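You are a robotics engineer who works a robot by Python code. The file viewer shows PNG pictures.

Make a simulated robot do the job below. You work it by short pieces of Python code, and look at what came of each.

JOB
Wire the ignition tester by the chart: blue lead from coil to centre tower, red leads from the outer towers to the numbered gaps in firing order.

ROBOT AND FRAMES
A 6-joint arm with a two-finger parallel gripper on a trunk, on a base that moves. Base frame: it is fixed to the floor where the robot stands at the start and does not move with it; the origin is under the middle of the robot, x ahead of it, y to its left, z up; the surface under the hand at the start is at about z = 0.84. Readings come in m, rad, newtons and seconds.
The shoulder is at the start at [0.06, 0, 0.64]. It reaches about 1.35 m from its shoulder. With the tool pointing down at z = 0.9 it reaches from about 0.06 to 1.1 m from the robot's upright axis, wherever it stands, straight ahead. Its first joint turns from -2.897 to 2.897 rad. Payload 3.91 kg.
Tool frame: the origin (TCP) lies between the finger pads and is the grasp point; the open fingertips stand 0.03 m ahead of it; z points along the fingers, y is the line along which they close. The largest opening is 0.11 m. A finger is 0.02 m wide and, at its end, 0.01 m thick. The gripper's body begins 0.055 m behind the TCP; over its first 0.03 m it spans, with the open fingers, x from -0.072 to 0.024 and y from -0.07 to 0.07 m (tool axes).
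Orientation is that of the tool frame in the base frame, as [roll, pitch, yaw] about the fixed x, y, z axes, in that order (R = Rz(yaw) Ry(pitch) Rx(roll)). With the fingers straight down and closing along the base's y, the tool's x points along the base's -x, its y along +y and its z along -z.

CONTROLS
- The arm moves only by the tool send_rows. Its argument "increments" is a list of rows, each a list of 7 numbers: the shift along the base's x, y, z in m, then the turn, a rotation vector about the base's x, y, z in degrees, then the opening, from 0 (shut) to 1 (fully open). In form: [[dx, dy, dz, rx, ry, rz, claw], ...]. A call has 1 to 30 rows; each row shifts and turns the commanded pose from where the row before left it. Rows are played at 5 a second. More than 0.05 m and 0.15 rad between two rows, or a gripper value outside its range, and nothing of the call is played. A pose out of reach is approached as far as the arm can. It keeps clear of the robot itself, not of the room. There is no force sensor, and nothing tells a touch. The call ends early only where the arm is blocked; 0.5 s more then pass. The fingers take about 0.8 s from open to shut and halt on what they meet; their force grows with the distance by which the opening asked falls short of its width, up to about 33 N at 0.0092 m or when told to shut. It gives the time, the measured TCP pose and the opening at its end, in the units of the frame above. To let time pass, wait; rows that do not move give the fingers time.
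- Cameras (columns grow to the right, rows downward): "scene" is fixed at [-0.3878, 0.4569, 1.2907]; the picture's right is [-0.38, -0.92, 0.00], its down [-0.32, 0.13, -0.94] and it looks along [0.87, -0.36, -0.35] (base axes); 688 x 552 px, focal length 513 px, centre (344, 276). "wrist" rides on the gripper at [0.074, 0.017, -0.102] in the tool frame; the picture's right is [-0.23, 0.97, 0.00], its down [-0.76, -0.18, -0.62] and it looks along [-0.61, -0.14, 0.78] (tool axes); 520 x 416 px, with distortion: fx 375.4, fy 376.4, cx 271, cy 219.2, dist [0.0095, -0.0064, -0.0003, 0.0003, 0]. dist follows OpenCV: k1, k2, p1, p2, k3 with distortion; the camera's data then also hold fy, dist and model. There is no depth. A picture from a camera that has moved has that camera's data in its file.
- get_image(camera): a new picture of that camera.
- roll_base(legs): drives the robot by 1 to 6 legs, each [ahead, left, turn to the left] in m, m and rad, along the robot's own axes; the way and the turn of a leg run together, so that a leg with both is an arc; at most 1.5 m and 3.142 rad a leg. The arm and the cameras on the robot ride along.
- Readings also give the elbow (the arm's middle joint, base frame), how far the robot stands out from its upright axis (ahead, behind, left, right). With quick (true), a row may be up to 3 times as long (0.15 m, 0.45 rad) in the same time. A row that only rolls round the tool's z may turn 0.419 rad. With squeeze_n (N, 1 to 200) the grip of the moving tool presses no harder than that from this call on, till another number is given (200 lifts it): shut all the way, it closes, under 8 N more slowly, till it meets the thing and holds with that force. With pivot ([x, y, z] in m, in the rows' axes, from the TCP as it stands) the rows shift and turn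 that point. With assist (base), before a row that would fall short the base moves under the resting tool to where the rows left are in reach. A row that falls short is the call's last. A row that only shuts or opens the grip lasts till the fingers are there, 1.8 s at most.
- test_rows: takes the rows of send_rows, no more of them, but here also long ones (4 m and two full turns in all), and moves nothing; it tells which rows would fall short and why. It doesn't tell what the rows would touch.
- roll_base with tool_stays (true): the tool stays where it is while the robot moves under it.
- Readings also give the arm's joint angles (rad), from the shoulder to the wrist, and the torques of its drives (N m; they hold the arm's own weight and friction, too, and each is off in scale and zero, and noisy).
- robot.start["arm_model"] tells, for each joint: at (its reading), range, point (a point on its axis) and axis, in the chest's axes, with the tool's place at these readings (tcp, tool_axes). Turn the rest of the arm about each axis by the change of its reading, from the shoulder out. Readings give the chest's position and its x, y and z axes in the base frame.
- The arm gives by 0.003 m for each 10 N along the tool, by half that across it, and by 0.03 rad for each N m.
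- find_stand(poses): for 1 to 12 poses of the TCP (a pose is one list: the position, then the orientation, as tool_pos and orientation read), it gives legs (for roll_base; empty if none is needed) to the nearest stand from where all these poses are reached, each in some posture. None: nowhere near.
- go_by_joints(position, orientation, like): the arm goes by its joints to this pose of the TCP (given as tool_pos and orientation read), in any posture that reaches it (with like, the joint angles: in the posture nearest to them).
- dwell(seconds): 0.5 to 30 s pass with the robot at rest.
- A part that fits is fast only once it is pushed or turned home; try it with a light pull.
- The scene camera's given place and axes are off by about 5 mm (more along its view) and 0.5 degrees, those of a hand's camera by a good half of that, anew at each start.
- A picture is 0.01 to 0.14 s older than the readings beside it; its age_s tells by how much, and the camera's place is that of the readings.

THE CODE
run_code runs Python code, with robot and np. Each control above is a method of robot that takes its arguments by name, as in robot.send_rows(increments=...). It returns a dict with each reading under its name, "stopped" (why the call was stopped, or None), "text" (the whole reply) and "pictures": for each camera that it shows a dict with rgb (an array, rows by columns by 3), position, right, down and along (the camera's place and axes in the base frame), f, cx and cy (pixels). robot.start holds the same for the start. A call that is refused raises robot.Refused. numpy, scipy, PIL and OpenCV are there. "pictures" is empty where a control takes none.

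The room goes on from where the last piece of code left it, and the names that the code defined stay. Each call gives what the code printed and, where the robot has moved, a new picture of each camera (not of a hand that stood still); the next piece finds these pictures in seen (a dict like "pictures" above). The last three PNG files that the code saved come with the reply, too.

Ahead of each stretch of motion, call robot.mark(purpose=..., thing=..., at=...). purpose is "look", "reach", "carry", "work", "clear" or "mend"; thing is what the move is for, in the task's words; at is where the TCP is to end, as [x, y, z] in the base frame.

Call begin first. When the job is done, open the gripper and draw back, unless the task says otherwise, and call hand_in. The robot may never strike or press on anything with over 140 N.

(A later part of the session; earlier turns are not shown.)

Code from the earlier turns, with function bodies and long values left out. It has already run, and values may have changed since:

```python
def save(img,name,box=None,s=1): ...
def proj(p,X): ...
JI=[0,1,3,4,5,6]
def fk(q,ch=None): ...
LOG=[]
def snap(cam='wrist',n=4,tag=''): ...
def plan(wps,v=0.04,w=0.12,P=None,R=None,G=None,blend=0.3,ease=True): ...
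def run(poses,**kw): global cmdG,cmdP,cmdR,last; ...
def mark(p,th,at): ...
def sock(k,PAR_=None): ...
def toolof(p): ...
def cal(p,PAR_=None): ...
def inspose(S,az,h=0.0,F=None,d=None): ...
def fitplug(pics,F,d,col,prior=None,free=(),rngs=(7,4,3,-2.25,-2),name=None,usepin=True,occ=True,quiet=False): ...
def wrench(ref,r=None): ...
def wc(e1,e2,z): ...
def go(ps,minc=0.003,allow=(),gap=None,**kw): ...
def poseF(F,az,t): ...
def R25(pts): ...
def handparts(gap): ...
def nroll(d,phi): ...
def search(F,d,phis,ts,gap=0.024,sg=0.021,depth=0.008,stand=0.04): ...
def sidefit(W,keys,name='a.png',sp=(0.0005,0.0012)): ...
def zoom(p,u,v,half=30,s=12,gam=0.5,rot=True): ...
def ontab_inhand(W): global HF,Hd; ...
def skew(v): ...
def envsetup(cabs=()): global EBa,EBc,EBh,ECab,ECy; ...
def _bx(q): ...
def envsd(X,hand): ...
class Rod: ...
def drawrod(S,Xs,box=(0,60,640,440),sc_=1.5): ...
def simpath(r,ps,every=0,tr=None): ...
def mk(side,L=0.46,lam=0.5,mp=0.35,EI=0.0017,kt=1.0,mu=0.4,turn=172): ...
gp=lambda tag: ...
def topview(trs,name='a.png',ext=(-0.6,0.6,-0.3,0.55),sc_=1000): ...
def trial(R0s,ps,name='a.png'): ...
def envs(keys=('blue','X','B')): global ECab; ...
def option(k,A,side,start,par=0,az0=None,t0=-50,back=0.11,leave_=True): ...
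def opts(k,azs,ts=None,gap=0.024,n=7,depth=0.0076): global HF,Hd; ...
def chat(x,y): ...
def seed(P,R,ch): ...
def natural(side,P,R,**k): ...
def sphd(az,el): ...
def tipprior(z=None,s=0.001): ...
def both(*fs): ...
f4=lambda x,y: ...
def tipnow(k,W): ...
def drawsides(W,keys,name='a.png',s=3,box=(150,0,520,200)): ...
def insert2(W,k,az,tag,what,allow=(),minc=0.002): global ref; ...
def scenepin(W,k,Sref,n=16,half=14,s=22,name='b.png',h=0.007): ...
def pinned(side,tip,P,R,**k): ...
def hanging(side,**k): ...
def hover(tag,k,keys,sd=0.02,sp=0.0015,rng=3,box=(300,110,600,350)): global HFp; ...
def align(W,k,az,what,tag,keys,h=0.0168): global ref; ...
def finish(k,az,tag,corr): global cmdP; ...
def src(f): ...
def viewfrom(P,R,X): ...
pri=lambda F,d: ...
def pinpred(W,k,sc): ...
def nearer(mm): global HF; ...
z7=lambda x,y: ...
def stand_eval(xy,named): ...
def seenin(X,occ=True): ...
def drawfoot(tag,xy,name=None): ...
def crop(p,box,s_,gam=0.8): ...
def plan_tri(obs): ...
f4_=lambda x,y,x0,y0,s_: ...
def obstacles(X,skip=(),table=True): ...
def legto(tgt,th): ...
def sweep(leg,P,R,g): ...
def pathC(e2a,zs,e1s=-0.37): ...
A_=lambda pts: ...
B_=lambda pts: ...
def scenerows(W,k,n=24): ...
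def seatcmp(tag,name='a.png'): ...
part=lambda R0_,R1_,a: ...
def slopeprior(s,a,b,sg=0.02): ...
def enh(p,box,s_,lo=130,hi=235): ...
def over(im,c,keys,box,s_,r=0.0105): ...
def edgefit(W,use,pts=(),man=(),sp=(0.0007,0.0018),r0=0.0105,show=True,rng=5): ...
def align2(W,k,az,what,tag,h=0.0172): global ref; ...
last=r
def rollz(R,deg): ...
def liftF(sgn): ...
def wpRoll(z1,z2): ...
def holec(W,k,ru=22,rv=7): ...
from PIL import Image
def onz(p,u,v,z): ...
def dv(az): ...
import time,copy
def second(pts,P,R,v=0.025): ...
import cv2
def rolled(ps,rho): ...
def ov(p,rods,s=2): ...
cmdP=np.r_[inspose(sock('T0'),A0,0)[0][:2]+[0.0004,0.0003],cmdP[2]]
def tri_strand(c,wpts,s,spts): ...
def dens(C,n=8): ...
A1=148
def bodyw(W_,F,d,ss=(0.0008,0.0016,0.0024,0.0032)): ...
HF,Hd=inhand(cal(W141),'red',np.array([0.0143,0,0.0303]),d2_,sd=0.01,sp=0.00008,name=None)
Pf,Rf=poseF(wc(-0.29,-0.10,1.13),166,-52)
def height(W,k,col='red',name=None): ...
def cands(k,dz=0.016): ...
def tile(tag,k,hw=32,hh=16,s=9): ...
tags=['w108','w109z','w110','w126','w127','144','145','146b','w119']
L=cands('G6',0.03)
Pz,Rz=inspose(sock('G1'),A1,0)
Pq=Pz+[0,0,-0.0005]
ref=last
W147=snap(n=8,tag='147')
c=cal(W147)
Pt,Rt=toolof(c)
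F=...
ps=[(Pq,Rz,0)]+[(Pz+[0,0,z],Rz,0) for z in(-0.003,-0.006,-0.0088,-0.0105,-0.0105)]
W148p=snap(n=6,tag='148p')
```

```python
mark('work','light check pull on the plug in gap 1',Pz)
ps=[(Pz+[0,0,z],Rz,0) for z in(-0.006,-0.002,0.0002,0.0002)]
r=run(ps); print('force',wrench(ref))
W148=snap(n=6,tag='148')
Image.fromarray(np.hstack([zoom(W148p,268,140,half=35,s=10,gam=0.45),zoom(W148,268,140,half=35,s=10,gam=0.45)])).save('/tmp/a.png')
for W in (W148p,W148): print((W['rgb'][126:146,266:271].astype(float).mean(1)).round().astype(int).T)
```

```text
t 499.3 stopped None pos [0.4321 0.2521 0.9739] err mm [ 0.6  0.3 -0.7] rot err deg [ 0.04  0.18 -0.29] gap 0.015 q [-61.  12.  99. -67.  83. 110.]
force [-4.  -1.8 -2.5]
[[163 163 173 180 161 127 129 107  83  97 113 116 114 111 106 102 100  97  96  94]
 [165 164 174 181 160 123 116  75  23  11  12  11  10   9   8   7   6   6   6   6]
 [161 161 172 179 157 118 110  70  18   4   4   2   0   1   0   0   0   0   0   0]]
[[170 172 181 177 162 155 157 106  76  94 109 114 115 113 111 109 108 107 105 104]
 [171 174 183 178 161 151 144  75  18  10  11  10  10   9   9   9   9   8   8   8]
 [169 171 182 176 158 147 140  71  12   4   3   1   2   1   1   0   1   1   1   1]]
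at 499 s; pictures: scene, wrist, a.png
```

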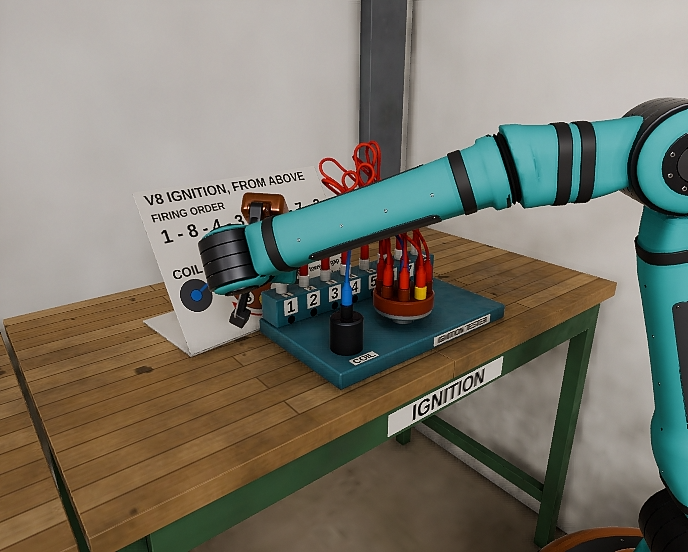

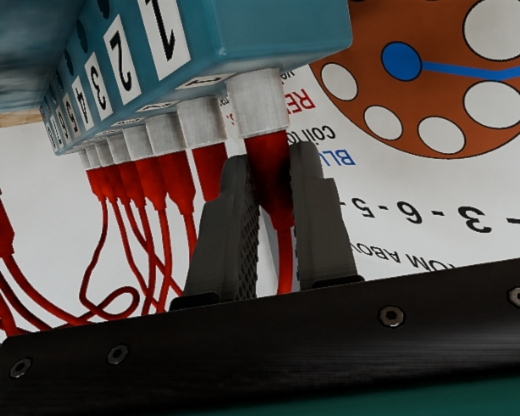

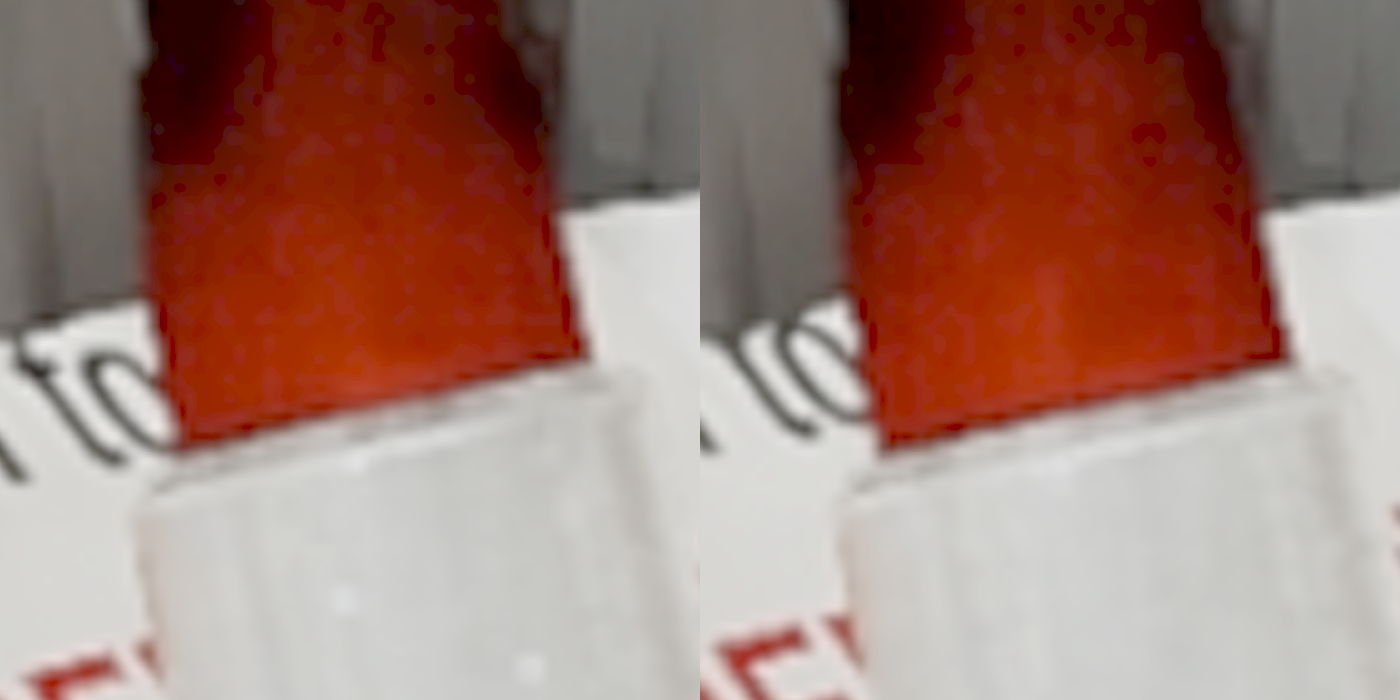

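```python
P5=Pz+np.array([-0.7,-0.3,1.0])/1000
r=run([(P5,Rz,0),(P5,Rz,0)]); print('force',wrench(ref))
W149=snap(n=4,tag='149')
Image.fromarray(np.hstack([zoom(W148p,268,140,half=35,s=10,gam=0.45),zoom(W149,268,140,half=35,s=10,gam=0.45)])).save('/tmp/a.png')
for W in (W148p,W148,W149): print((W['rgb'][126:146,266:271].astype(float).mean(1)).round().astype(int).T[1])
```

```text
t 499.8 stopped None pos [0.4322 0.252  0.974 ] err mm [ 1.4  0.5 -1.4] rot err deg [ 0.19  0.29 -0.19] gap 0.015 q [-61.  11.  99. -66.  83. 110.]
force [-3.4 -0.8 -6. ]
[165 164 174 181 160 123 116  75  23  11  12  11  10   9   8   7   6   6   6   6]
[171 174 183 178 161 151 144  75  18  10  11  10  10   9   9   9   9   8   8   8]
[169 172 183 176 161 158 147  69  16  11  12  11  12  11  10  10  10  10   9   9]
at 500 s; pictures: scene, wrist, a.png
```

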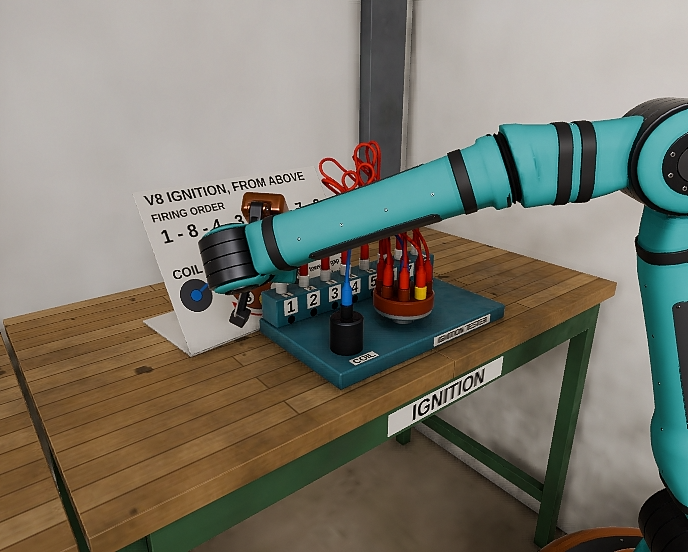

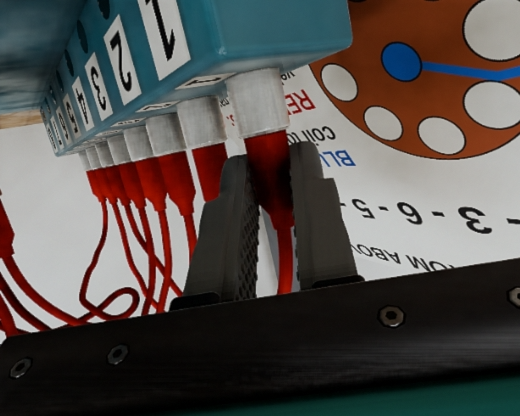

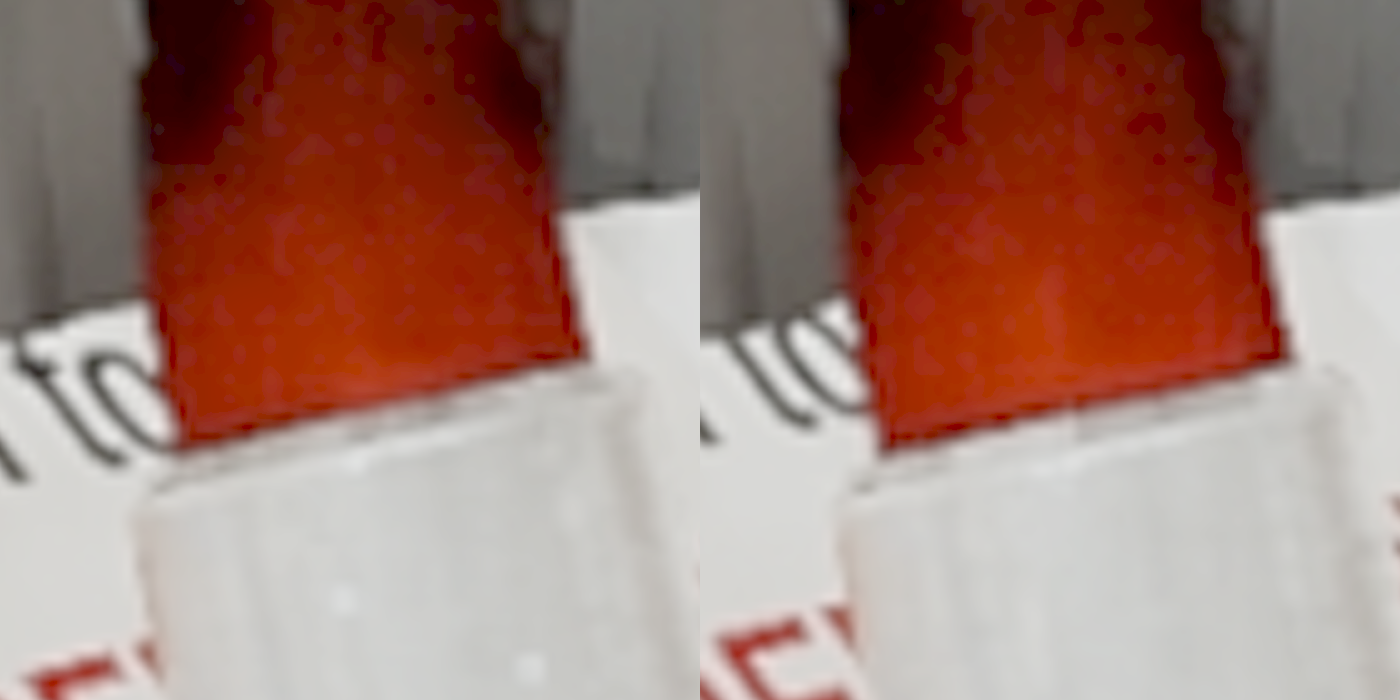

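```python
mark('clear','plug in gap 1; hand away from the tester',Pf)
Pn=Pz+np.array([-0.7,-0.3,-2.6])/1000; g=0.030/0.11; bk=dv(A1)
ps=[(Pn,Rz,0),(Pn,Rz,0),(Pn,Rz,g)]+plan([(Pn+bk*0.045+[0,0,0.012],Rz,g)],P=Pn,R=Rz,G=g,v=0.016,ease=False)
r=go(ps,allow=[('tip','plugG1'),('tip','G1')],minc=0.0015)
W150=snap(n=12,tag='150')
edgefit(W150,use=[('G1',1),('G2',1),('G3',1),('G4',1)],rng=7); c=cal(W150)
for k in ['G1','G2','G3','G4']: print(k,height(W150,k))
Image.fromarray(np.hstack([zoom(W150,*(proj(c,sock(k))[0]+[0,6]),half=26,s=10,gam=0.7) for k in ['G1','G2','G3']])).save('/tmp/a.png')
```

```text
close: tip-plugG1 -1.6@0, tip-G1 2.6@0, finger-plugG1 7.2@0
t 501.7 stopped None pos [0.3932 0.2733 0.9842] err mm [ 0.6 -2.1  0.4] rot err deg [ 0.16  0.11 -0.03] gap 0.03 q [-65.  11.  98. -65.  87. 111.]
G1/1 0.03 g0.5; G2/1 0.72 g0.2; G3/1 -0.18 g0.7; G4/1 -0.00 g0.8; 
 [ 0.69  0.03 -0.84 -0.26 -1.81 -0.33 10.5 ] +- [0.34 0.69 0.8 ]
G1 [ 0.31  0.26 -0.3 ]
G2 [ 0.29  0.2  -0.08]
G3 [ 0.12  0.11 -0.02]
G4 [-0.08 -0.11 -0.05]
at 502 s; pictures: scene, wrist, a.png
```

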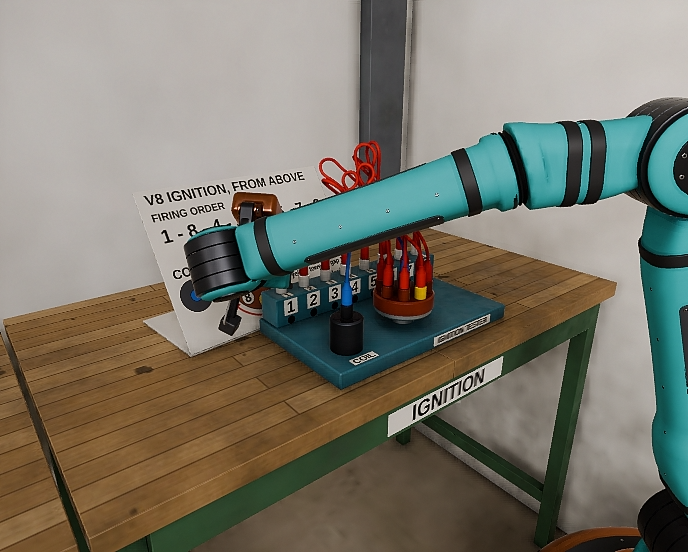

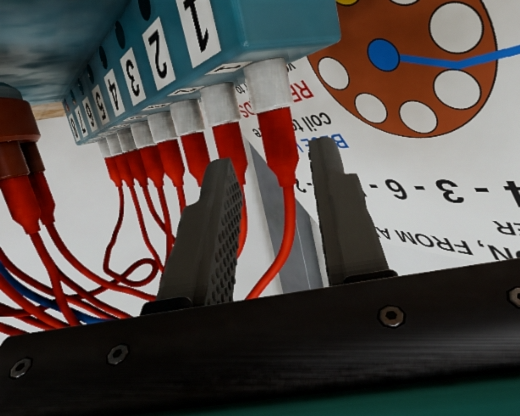

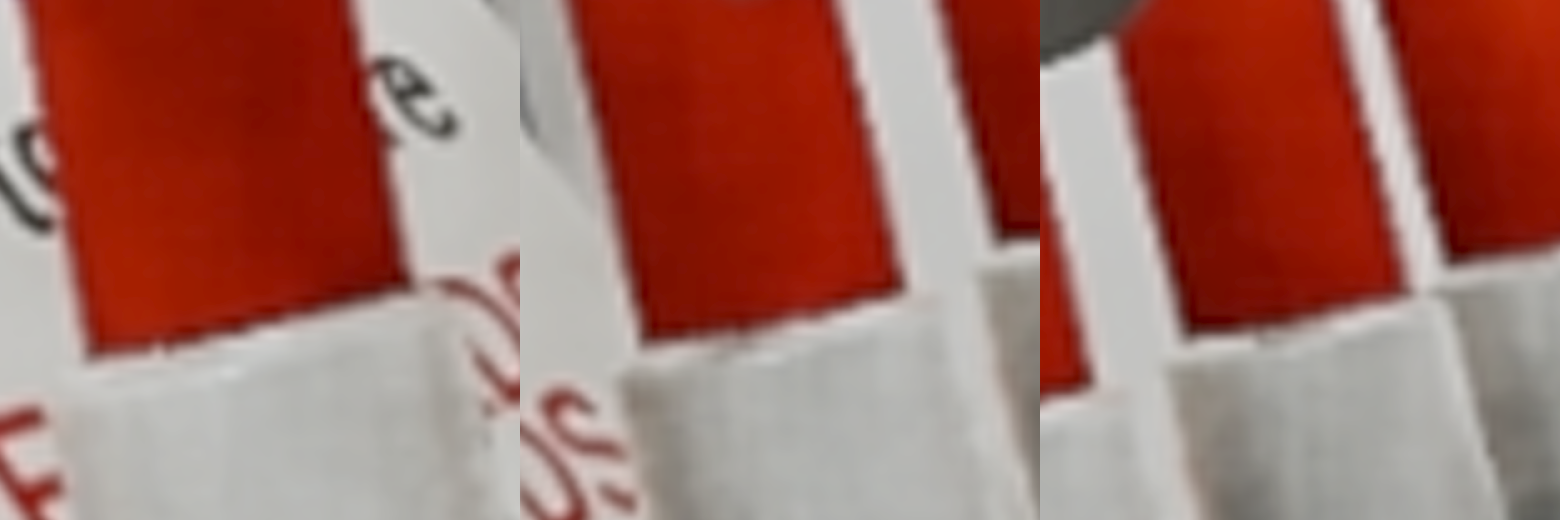

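```python
def wr2(ref,r):
    q=np.array(r['joint angles'])[JI] if len(r['joint angles'])>6 else np.array(r['joint angles'])
    dt=np.array(r['joint torques'])[JI]-np.array(ref['joint torques'])[JI]
    p,R,ax,pt=fk(q); J=np.vstack([np.cross(ax,p-pt).T,ax.T]); W=1/np.array([1,1,0.7,0.25,0.25,0.2])
    return np.linalg.lstsq(J.T[:,:3]*W[:,None],-dt*W,rcond=None)[0].round(1)
def logi(tag):
    p=gp(tag); return int(np.argmin([np.linalg.norm(np.array(l['tool_pos'])-p['tool_pos']) for l in LOG]))
groups={'K':['k3','k4','k5','k6'],'C':['c2','c3p','c3','c4'],'G6':['g6a','g6bp','g6b','g6c'],'T4':['t4a','t4bp','t4b','t4c'],'G4':['g4a','g4bp','g4b'],'T2':['b2h','t2sp','t2s','t2s2'],'T5':['t5h','t5sp','t5s'],'G5':['g5h2','g5sp','g5s'],'G7':['g7h2','g7s3p','g7s3'],'T6':['t6h','t6sx','t6h2','t6s2p','t6s2','t6s3','t6s4'],'G8':['g8h2','g8sp','g8s','g8s2','g8s3p','g8s3'],'T1':['w93','w94p','w94'],'T3':['w102','w103p','w103'],'G3':['w108','w110p','w110'],'T7':['w118','w119p','w119'],'G2':['w126','w127p','w127'],'T0':['134','137p','137'],'G1':['144','145p','145','147','148p','148','149']}
for k,tags in groups.items():
    i0=logi(tags[0]); s_=k+': '
    for t in tags:
        p=gp(t); i=logi(t); s_+='%s[t%.1f e%.1f F%s z%.1f] '%(t,LOG[i]['t'],(p['tool_pos'][2]-p['cmdP'][2])*1000,wr2(LOG[i0],LOG[i]).round(0).astype(int).tolist(),(p['tool_pos'][2]-sock(k)[2])*1000)
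    print(s_)
pulls=[('K','k5'),('C','c3'),('G6','g6b'),('T4','t4b'),('G4','g4b'),('T2','t2sp'),('T2','t2s'),('T2','t2s2'),('T5','t5s'),('G5','g5s'),('G7','g7s3'),('T6','t6s2p'),('T6','t6s2'),('T6','t6s3'),('T6','t6s4'),('G8','g8sp'),('G8','g8s'),('G8','g8s2'),('G8','g8s3p'),('G8','g8s3'),('T1','w94'),('T3','w103'),('G3','w110'),('T7','w119p'),('T7','w119'),('G2','w127'),('T0','137'),('G1','145')]
ims=[tile(t,k,hw=27,hh=13,s=8) for k,t in pulls]
Image.fromarray(np.vstack([np.hstack(ims[i:i+4]) for i in range(0,28,4)])).save('/tmp/a.png')
```

```text
K: k3[t33.0 e4.1 F[0, 0, 0] z36.9] k4[t35.0 e1.2 F[4, 1, -8] z30.0] k5[t36.2 e6.4 F[5, -2, 12] z23.2] k6[t37.0 e-2.4 F[1, -1, -17] z23.6] 
C: c2[t47.8 e2.4 F[0, 0, 0] z31.6] c3p[t48.9 e7.4 F[0, -3, 18] z24.6] c3[t49.6 e-2.0 F[-3, -2, -10] z24.9] c4[t52.0 e-1.0 F[5, 2, -6] z88.7] 
G6: g6a[t77.5 e-0.1 F[0, 0, 0] z55.7] g6bp[t80.9 e7.3 F[4, 4, 23] z24.6] g6b[t81.6 e-2.0 F[-1, 2, -3] z25.0] g6c[t83.5 e-0.0 F[1, 1, 0] z31.8] 
T4: t4a[t94.9 e-3.6 F[0, 0, 0] z51.7] t4bp[t97.9 e7.0 F[-2, -5, 22] z24.0] t4b[t98.6 e-2.5 F[-4, -1, -5] z24.2] t4c[t101.9 e-0.7 F[3, 0, -3] z115.8] 
G4: g4a[t115.8 e-1.6 F[0, 0, 0] z54.7] g4bp[t119.7 e6.3 F[2, -5, 19] z24.5] g4b[t120.4 e-2.9 F[-2, -4, -6] z25.0] 
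T2: b2h[t132.4 e-4.4 F[0, 0, 0] z47.7] t2sp[t135.8 e8.6 F[8, 1, 20] z23.3] t2s[t136.5 e-0.6 F[4, 1, -10] z23.8] t2s2[t136.5 e-0.6 F[4, 1, -10] z23.8] 
T5: t5h[t171.7 e-1.1 F[0, 0, 0] z54.4] t5sp[t174.7 e7.3 F[1, 5, 29] z24.9] t5s[t175.6 e-1.5 F[2, -1, -5] z25.8] 
G5: g5h2[t188.6 e-0.7 F[0, 0, 0] z58.3] g5sp[t191.9 e7.1 F[0, 7, 24] z27.7] g5s[t192.6 e-1.7 F[-4, 0, -1] z28.6] 
G7: g7h2[t223.7 e-2.3 F[0, 0, 0] z41.7] g7s3p[t227.8 e7.1 F[-3, 0, 28] z24.1] g7s3[t228.7 e-3.5 F[-4, -2, -4] z24.5] 
T6: t6h[t242.6 e1.3 F[0, 0, 0] z51.1] t6sx[t244.2 e6.5 F[0, 6, 21] z41.9] t6h2[t245.2 e-0.1 F[0, -1, 3] z38.3] t6s2p[t246.8 e7.5 F[1, 1, 27] z27.1] t6s2[t247.7 e-2.2 F[-4, -5, -2] z28.4] t6s3[t248.0 e-3.5 F[-2, -4, -8] z28.6] t6s4[t249.3 e13.0 F[4, 5, 39] z28.1] 
G8: g8h2[t289.1 e0.0 F[0, 0, 0] z39.7] g8sp[t292.1 e7.6 F[2, 4, 26] z22.0] g8s[t293.3 e-2.7 F[-3, -2, -11] z24.2] g8s2[t293.9 e0.9 F[0, 0, 3] z24.0] g8s3p[t294.8 e7.3 F[2, 4, 26] z21.7] g8s3[t295.7 e-3.1 F[-2, 0, -5] z22.0] 
T1: w93[t312.7 e0.2 F[0, 0, 0] z40.5] w94p[t316.0 e8.3 F[3, 4, 23] z23.3] w94[t316.9 e-2.4 F[-4, 1, -8] z23.3] 
T3: w102[t344.0 e2.0 F[0, 0, 0] z41.6] w103p[t347.0 e8.6 F[2, -1, 21] z22.9] w103[t347.9 e-1.0 F[-3, 0, -7] z24.0] 
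G3: w108[t365.1 e0.1 F[0, 0, 0] z41.2] w110p[t369.9 e7.3 F[9, -1, 22] z22.7] w110[t370.7 e-3.0 F[7, -3, -2] z23.1] 
T7: w118[t408.2 e-0.5 F[0, 0, 0] z40.8] w119p[t411.4 e8.0 F[5, -2, 25] z23.4] w119[t412.3 e-1.6 F[-3, -4, -4] z24.5] 
G2: w126[t429.2 e-1.0 F[0, 0, 0] z43.0] w127p[t432.3 e7.8 F[2, -1, 28] z25.5] w127[t433.2 e-2.6 F[-1, 0, -1] z25.8] 
T0: 134[t462.7 e-0.3 F[0, 0, 0] z42.5] 137p[t466.4 e9.1 F[5, 4, 24] z26.2] 137[t467.4 e-2.2 F[-2, 2, -5] z25.6] 
G1: 144[t489.4 e0.4 F[0, 0, 0] z41.5] 145p[t492.4 e8.4 F[0, -3, 17] z26.1] 145[t493.3 e-3.2 F[-4, -2, -11] z25.2] 147[t496.8 e0.9 F[1, 0, 0] z26.6] 148p[t498.4 e10.2 F[2, 0, 26] z25.9] 148[t499.3 e-0.7 F[-3, -2, -3] z25.7] 149[t499.8 e-1.4 F[-3, 0, -6] z25.8]
at 502 s; pictures: a.png
```

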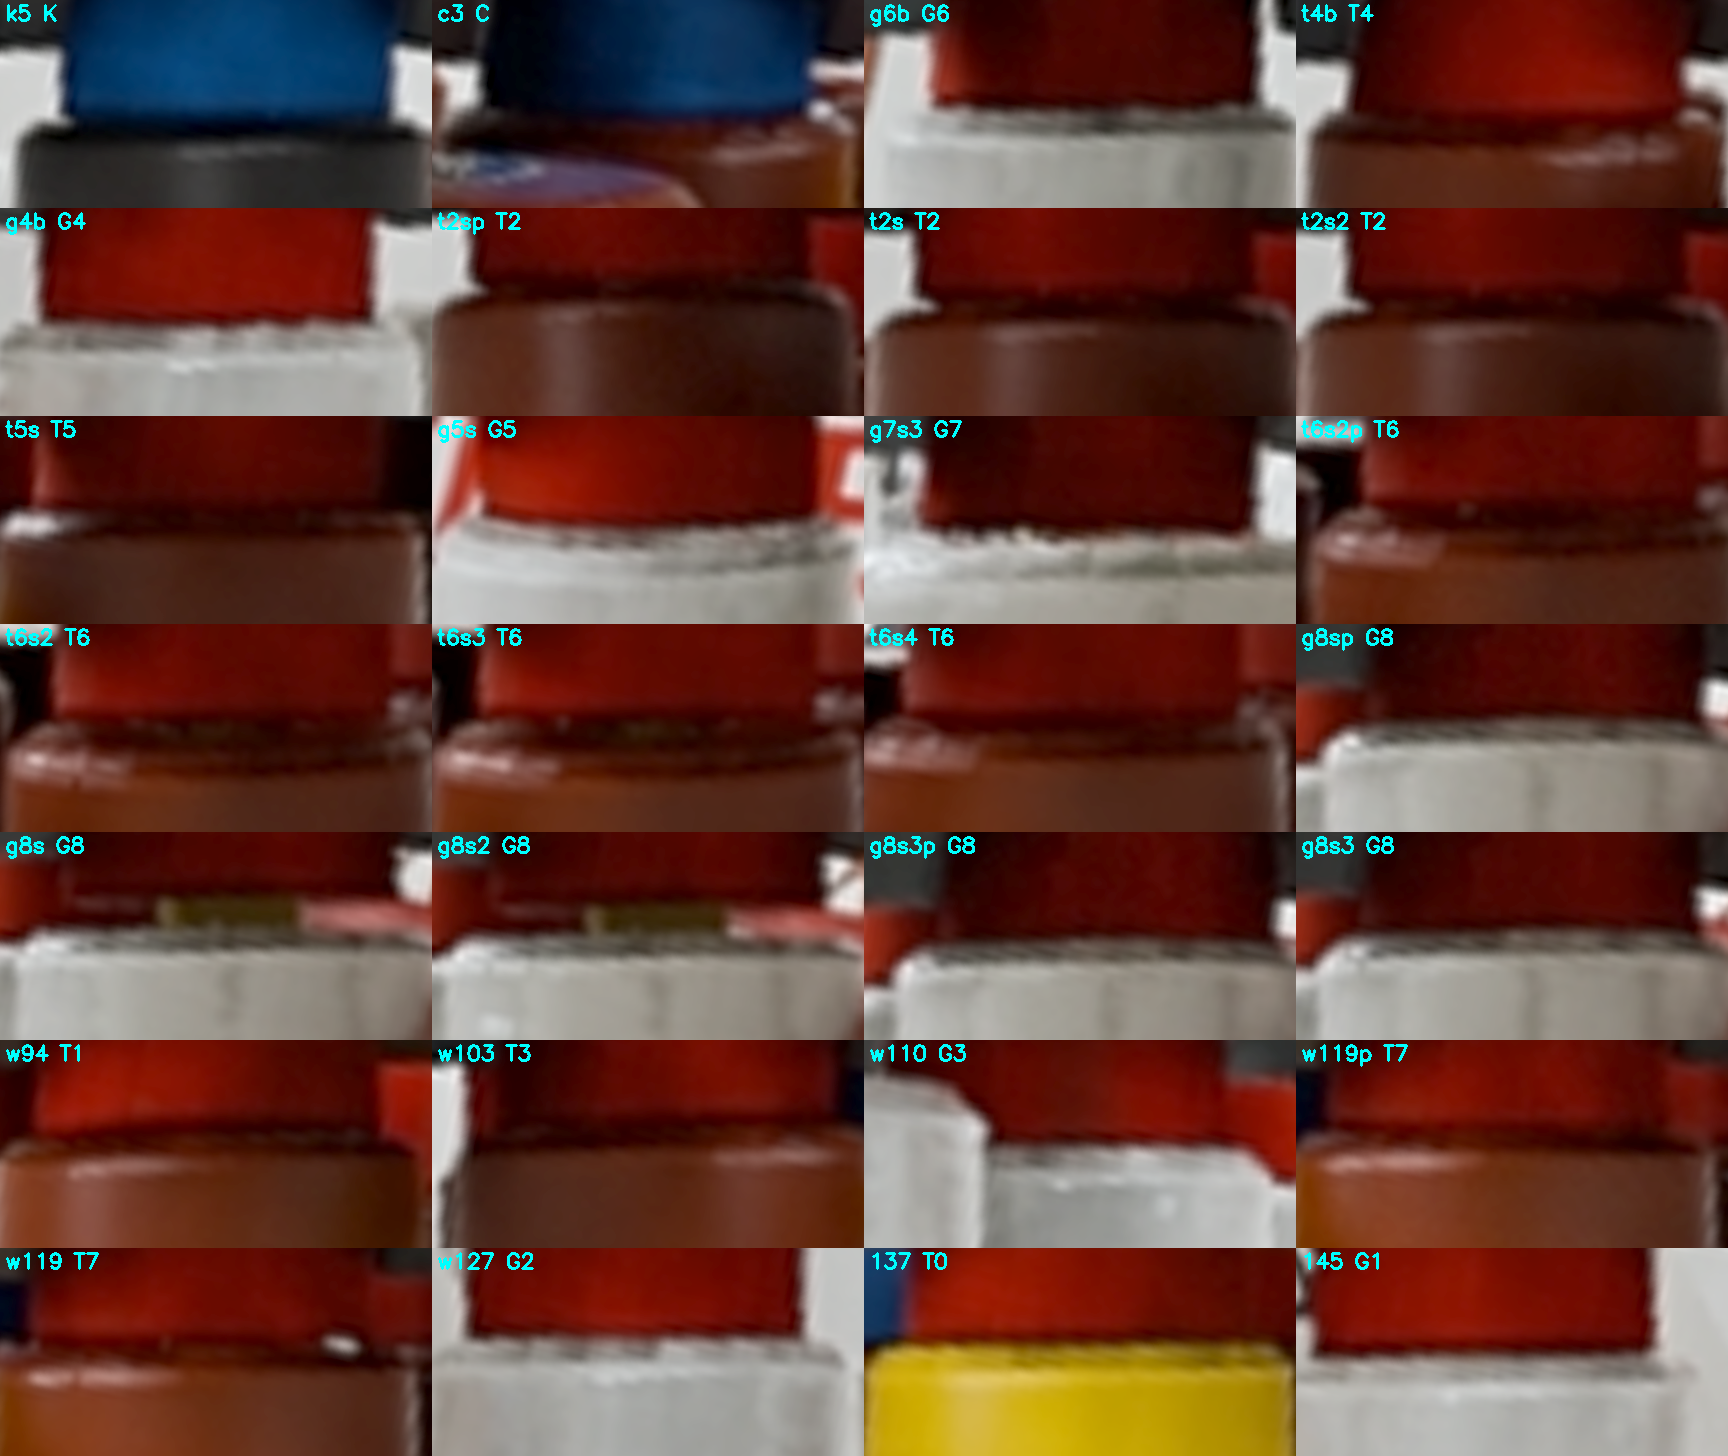

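```python
nxt=[(*poseF(wc(-0.275,0.03,1.03),154,-62),0.6),(Pf,Rf,1.0)]
ps=plan(nxt,v=0.03,w=0.12)
r=go(ps)
W151=snap(n=8,tag='151'); S151=snap('scene',n=12,tag='151s')
Image.fromarray(np.array(crop(S151,(240,130,520,370),4.5,0.85))).save('/tmp/a.png')
save(np.ascontiguousarray(W151['rgb'][::-1,::-1]),'b.png',s=2)
```

```text
close: 
t 504.3 stopped None pos [0.1748 0.2884 1.1616] err mm [1.  0.  0.9] rot err deg [ 0.15  0.06 -0.42] gap 0.1099 q [-82.  -1.  90. -52.  95.  93.]
at 504 s; pictures: scene, wrist, a.png, b.png
```

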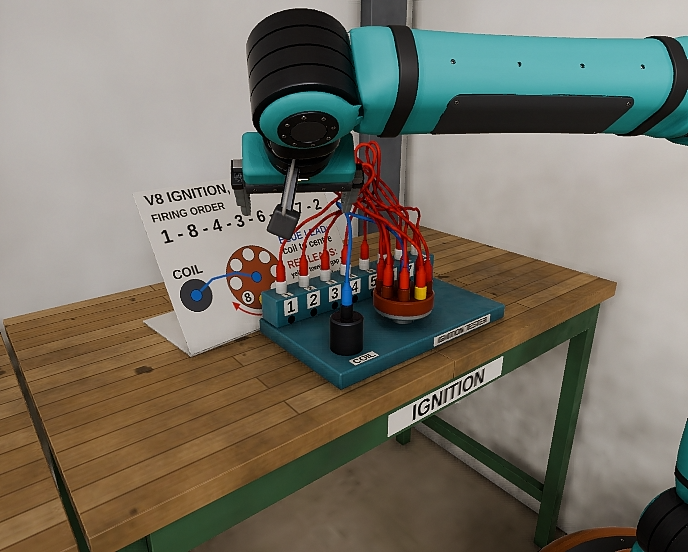

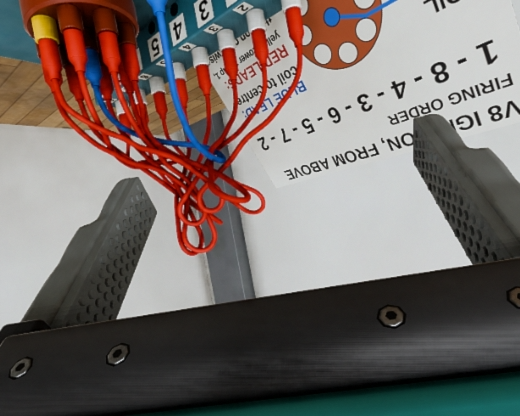

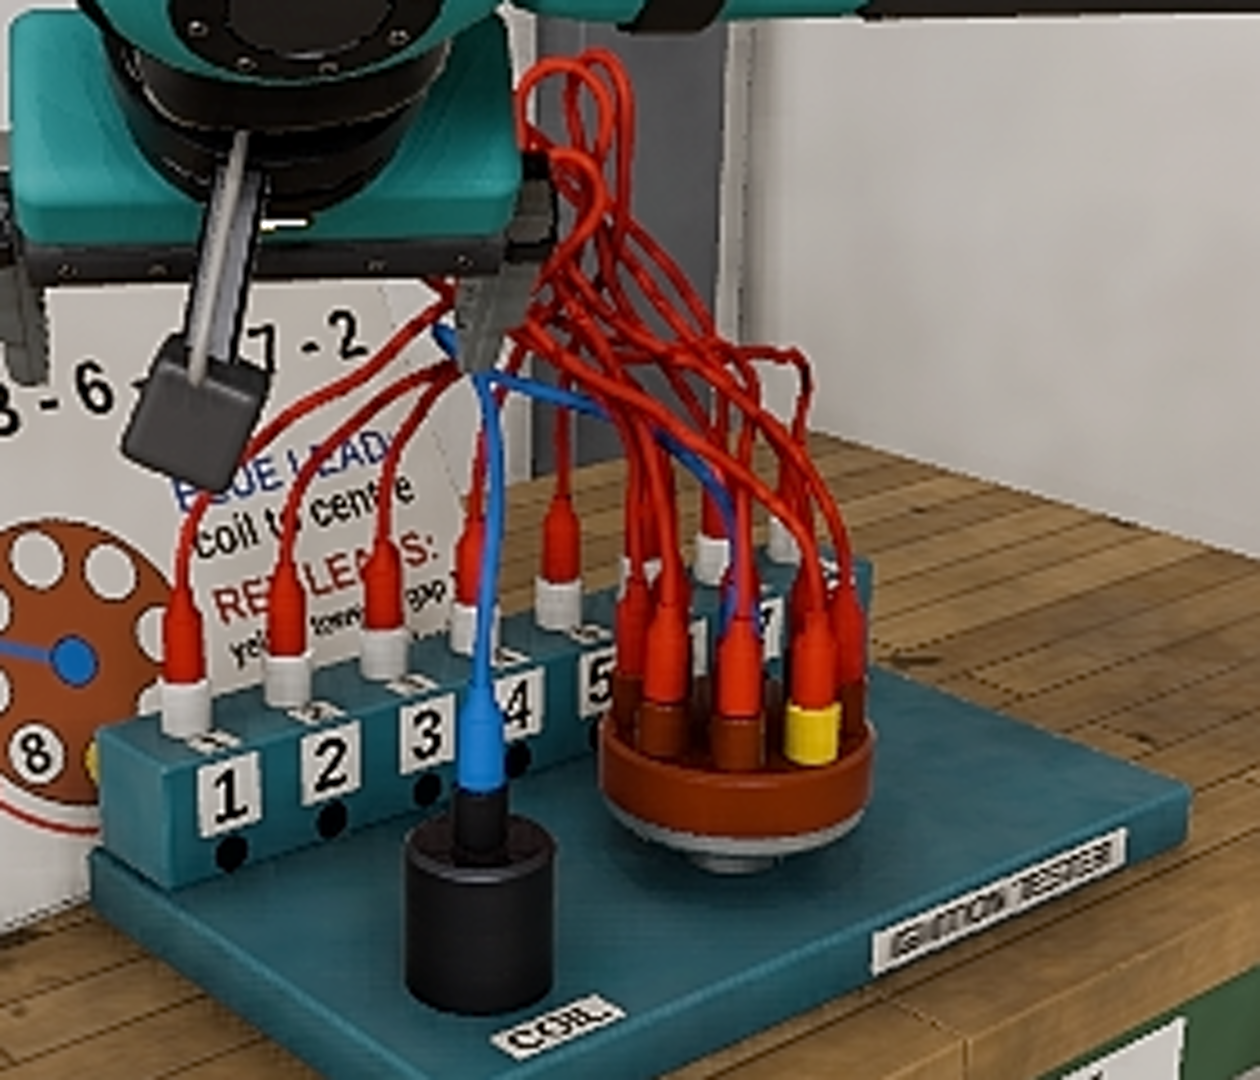

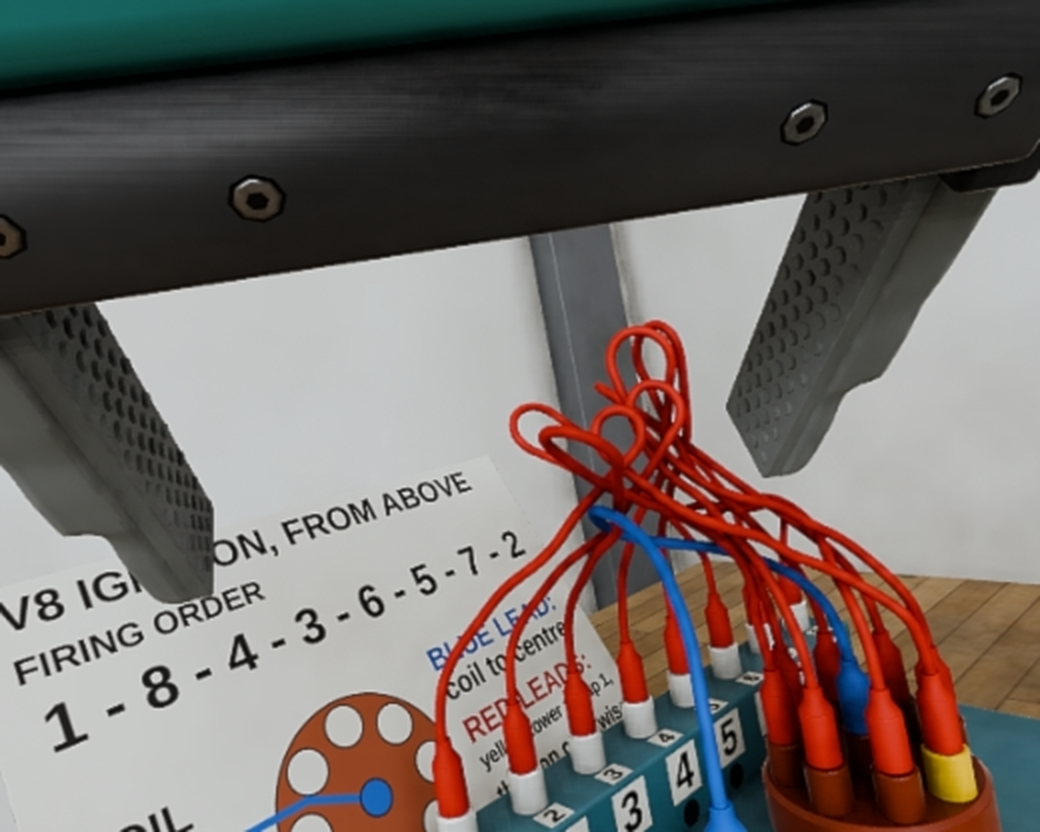

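```python
time.sleep(2.0)
S152=snap('scene',n=12,tag='152s'); W152=snap(n=8,tag='152')
S0=robot.start['pictures']['scene']['rgb']
g0=S0.astype(np.float32).mean(2); g1=S152['rgb'].astype(np.float32).mean(2); gA=S151['rgb'].astype(np.float32).mean(2)
for nm,(a,b,c_,d),gg in (('chart',(225,350,150,255),g0),('tester',(325,385,300,500),g0),('plugs since last picture',(250,310,275,435),gA)):
    m=np.zeros(g0.shape,np.uint8); m[a:b,c_:d]=1
    cc,M=cv2.findTransformECC(gg,g1,np.eye(2,3,dtype=np.float32),cv2.MOTION_TRANSLATION,(3,200,1e-7),m,3); print(nm,'shift px',M[:,2].round(2),'corr %.3f'%cc)
Image.fromarray(np.hstack([S0,S152['rgb']])).save('/tmp/a.png')
save(np.ascontiguousarray(W152['rgb'][0:150,10:330][::-1,::-1]),'b.png',s=4)
```

```text
chart shift px [-0.02  0.02] corr 0.988
tester shift px [0.02 0.  ] corr 0.897
plugs since last picture shift px [ 0. -0.] corr 1.000
at 504 s; pictures: a.png, b.png
```

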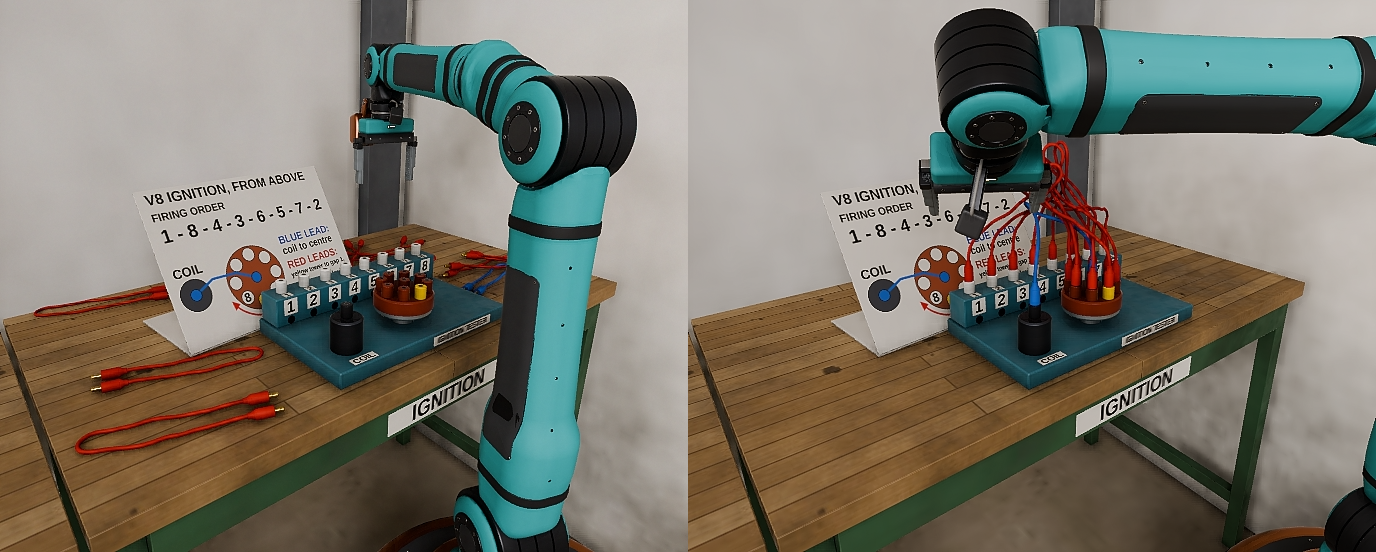

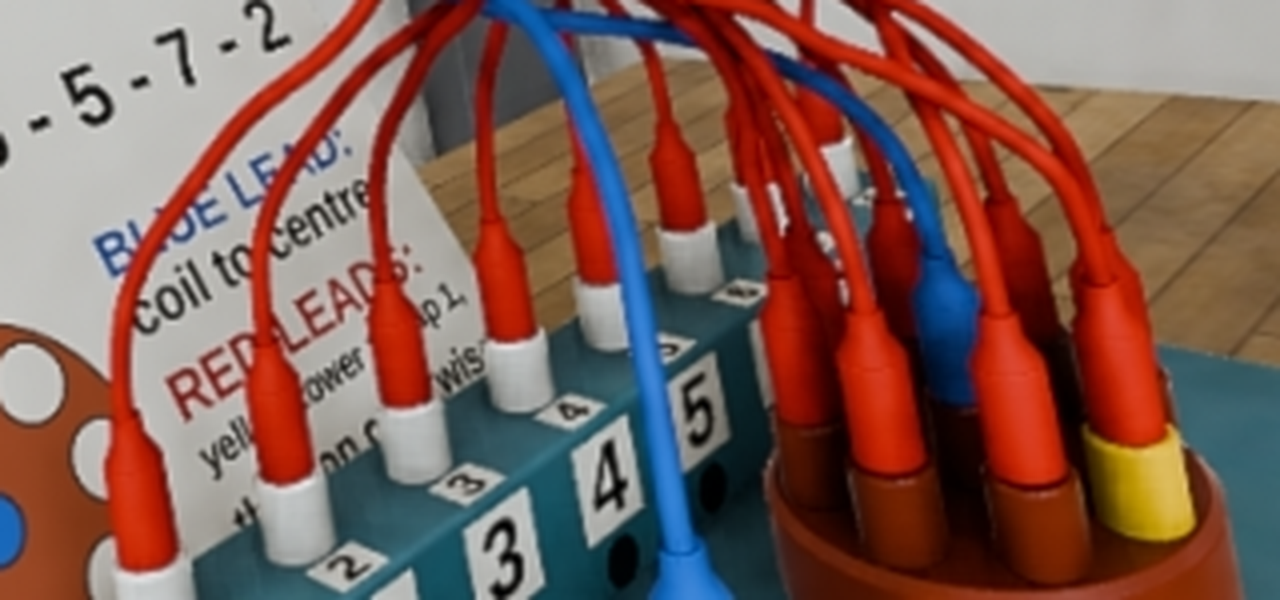

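Request:
hand_in()

```text
Handed in.
```

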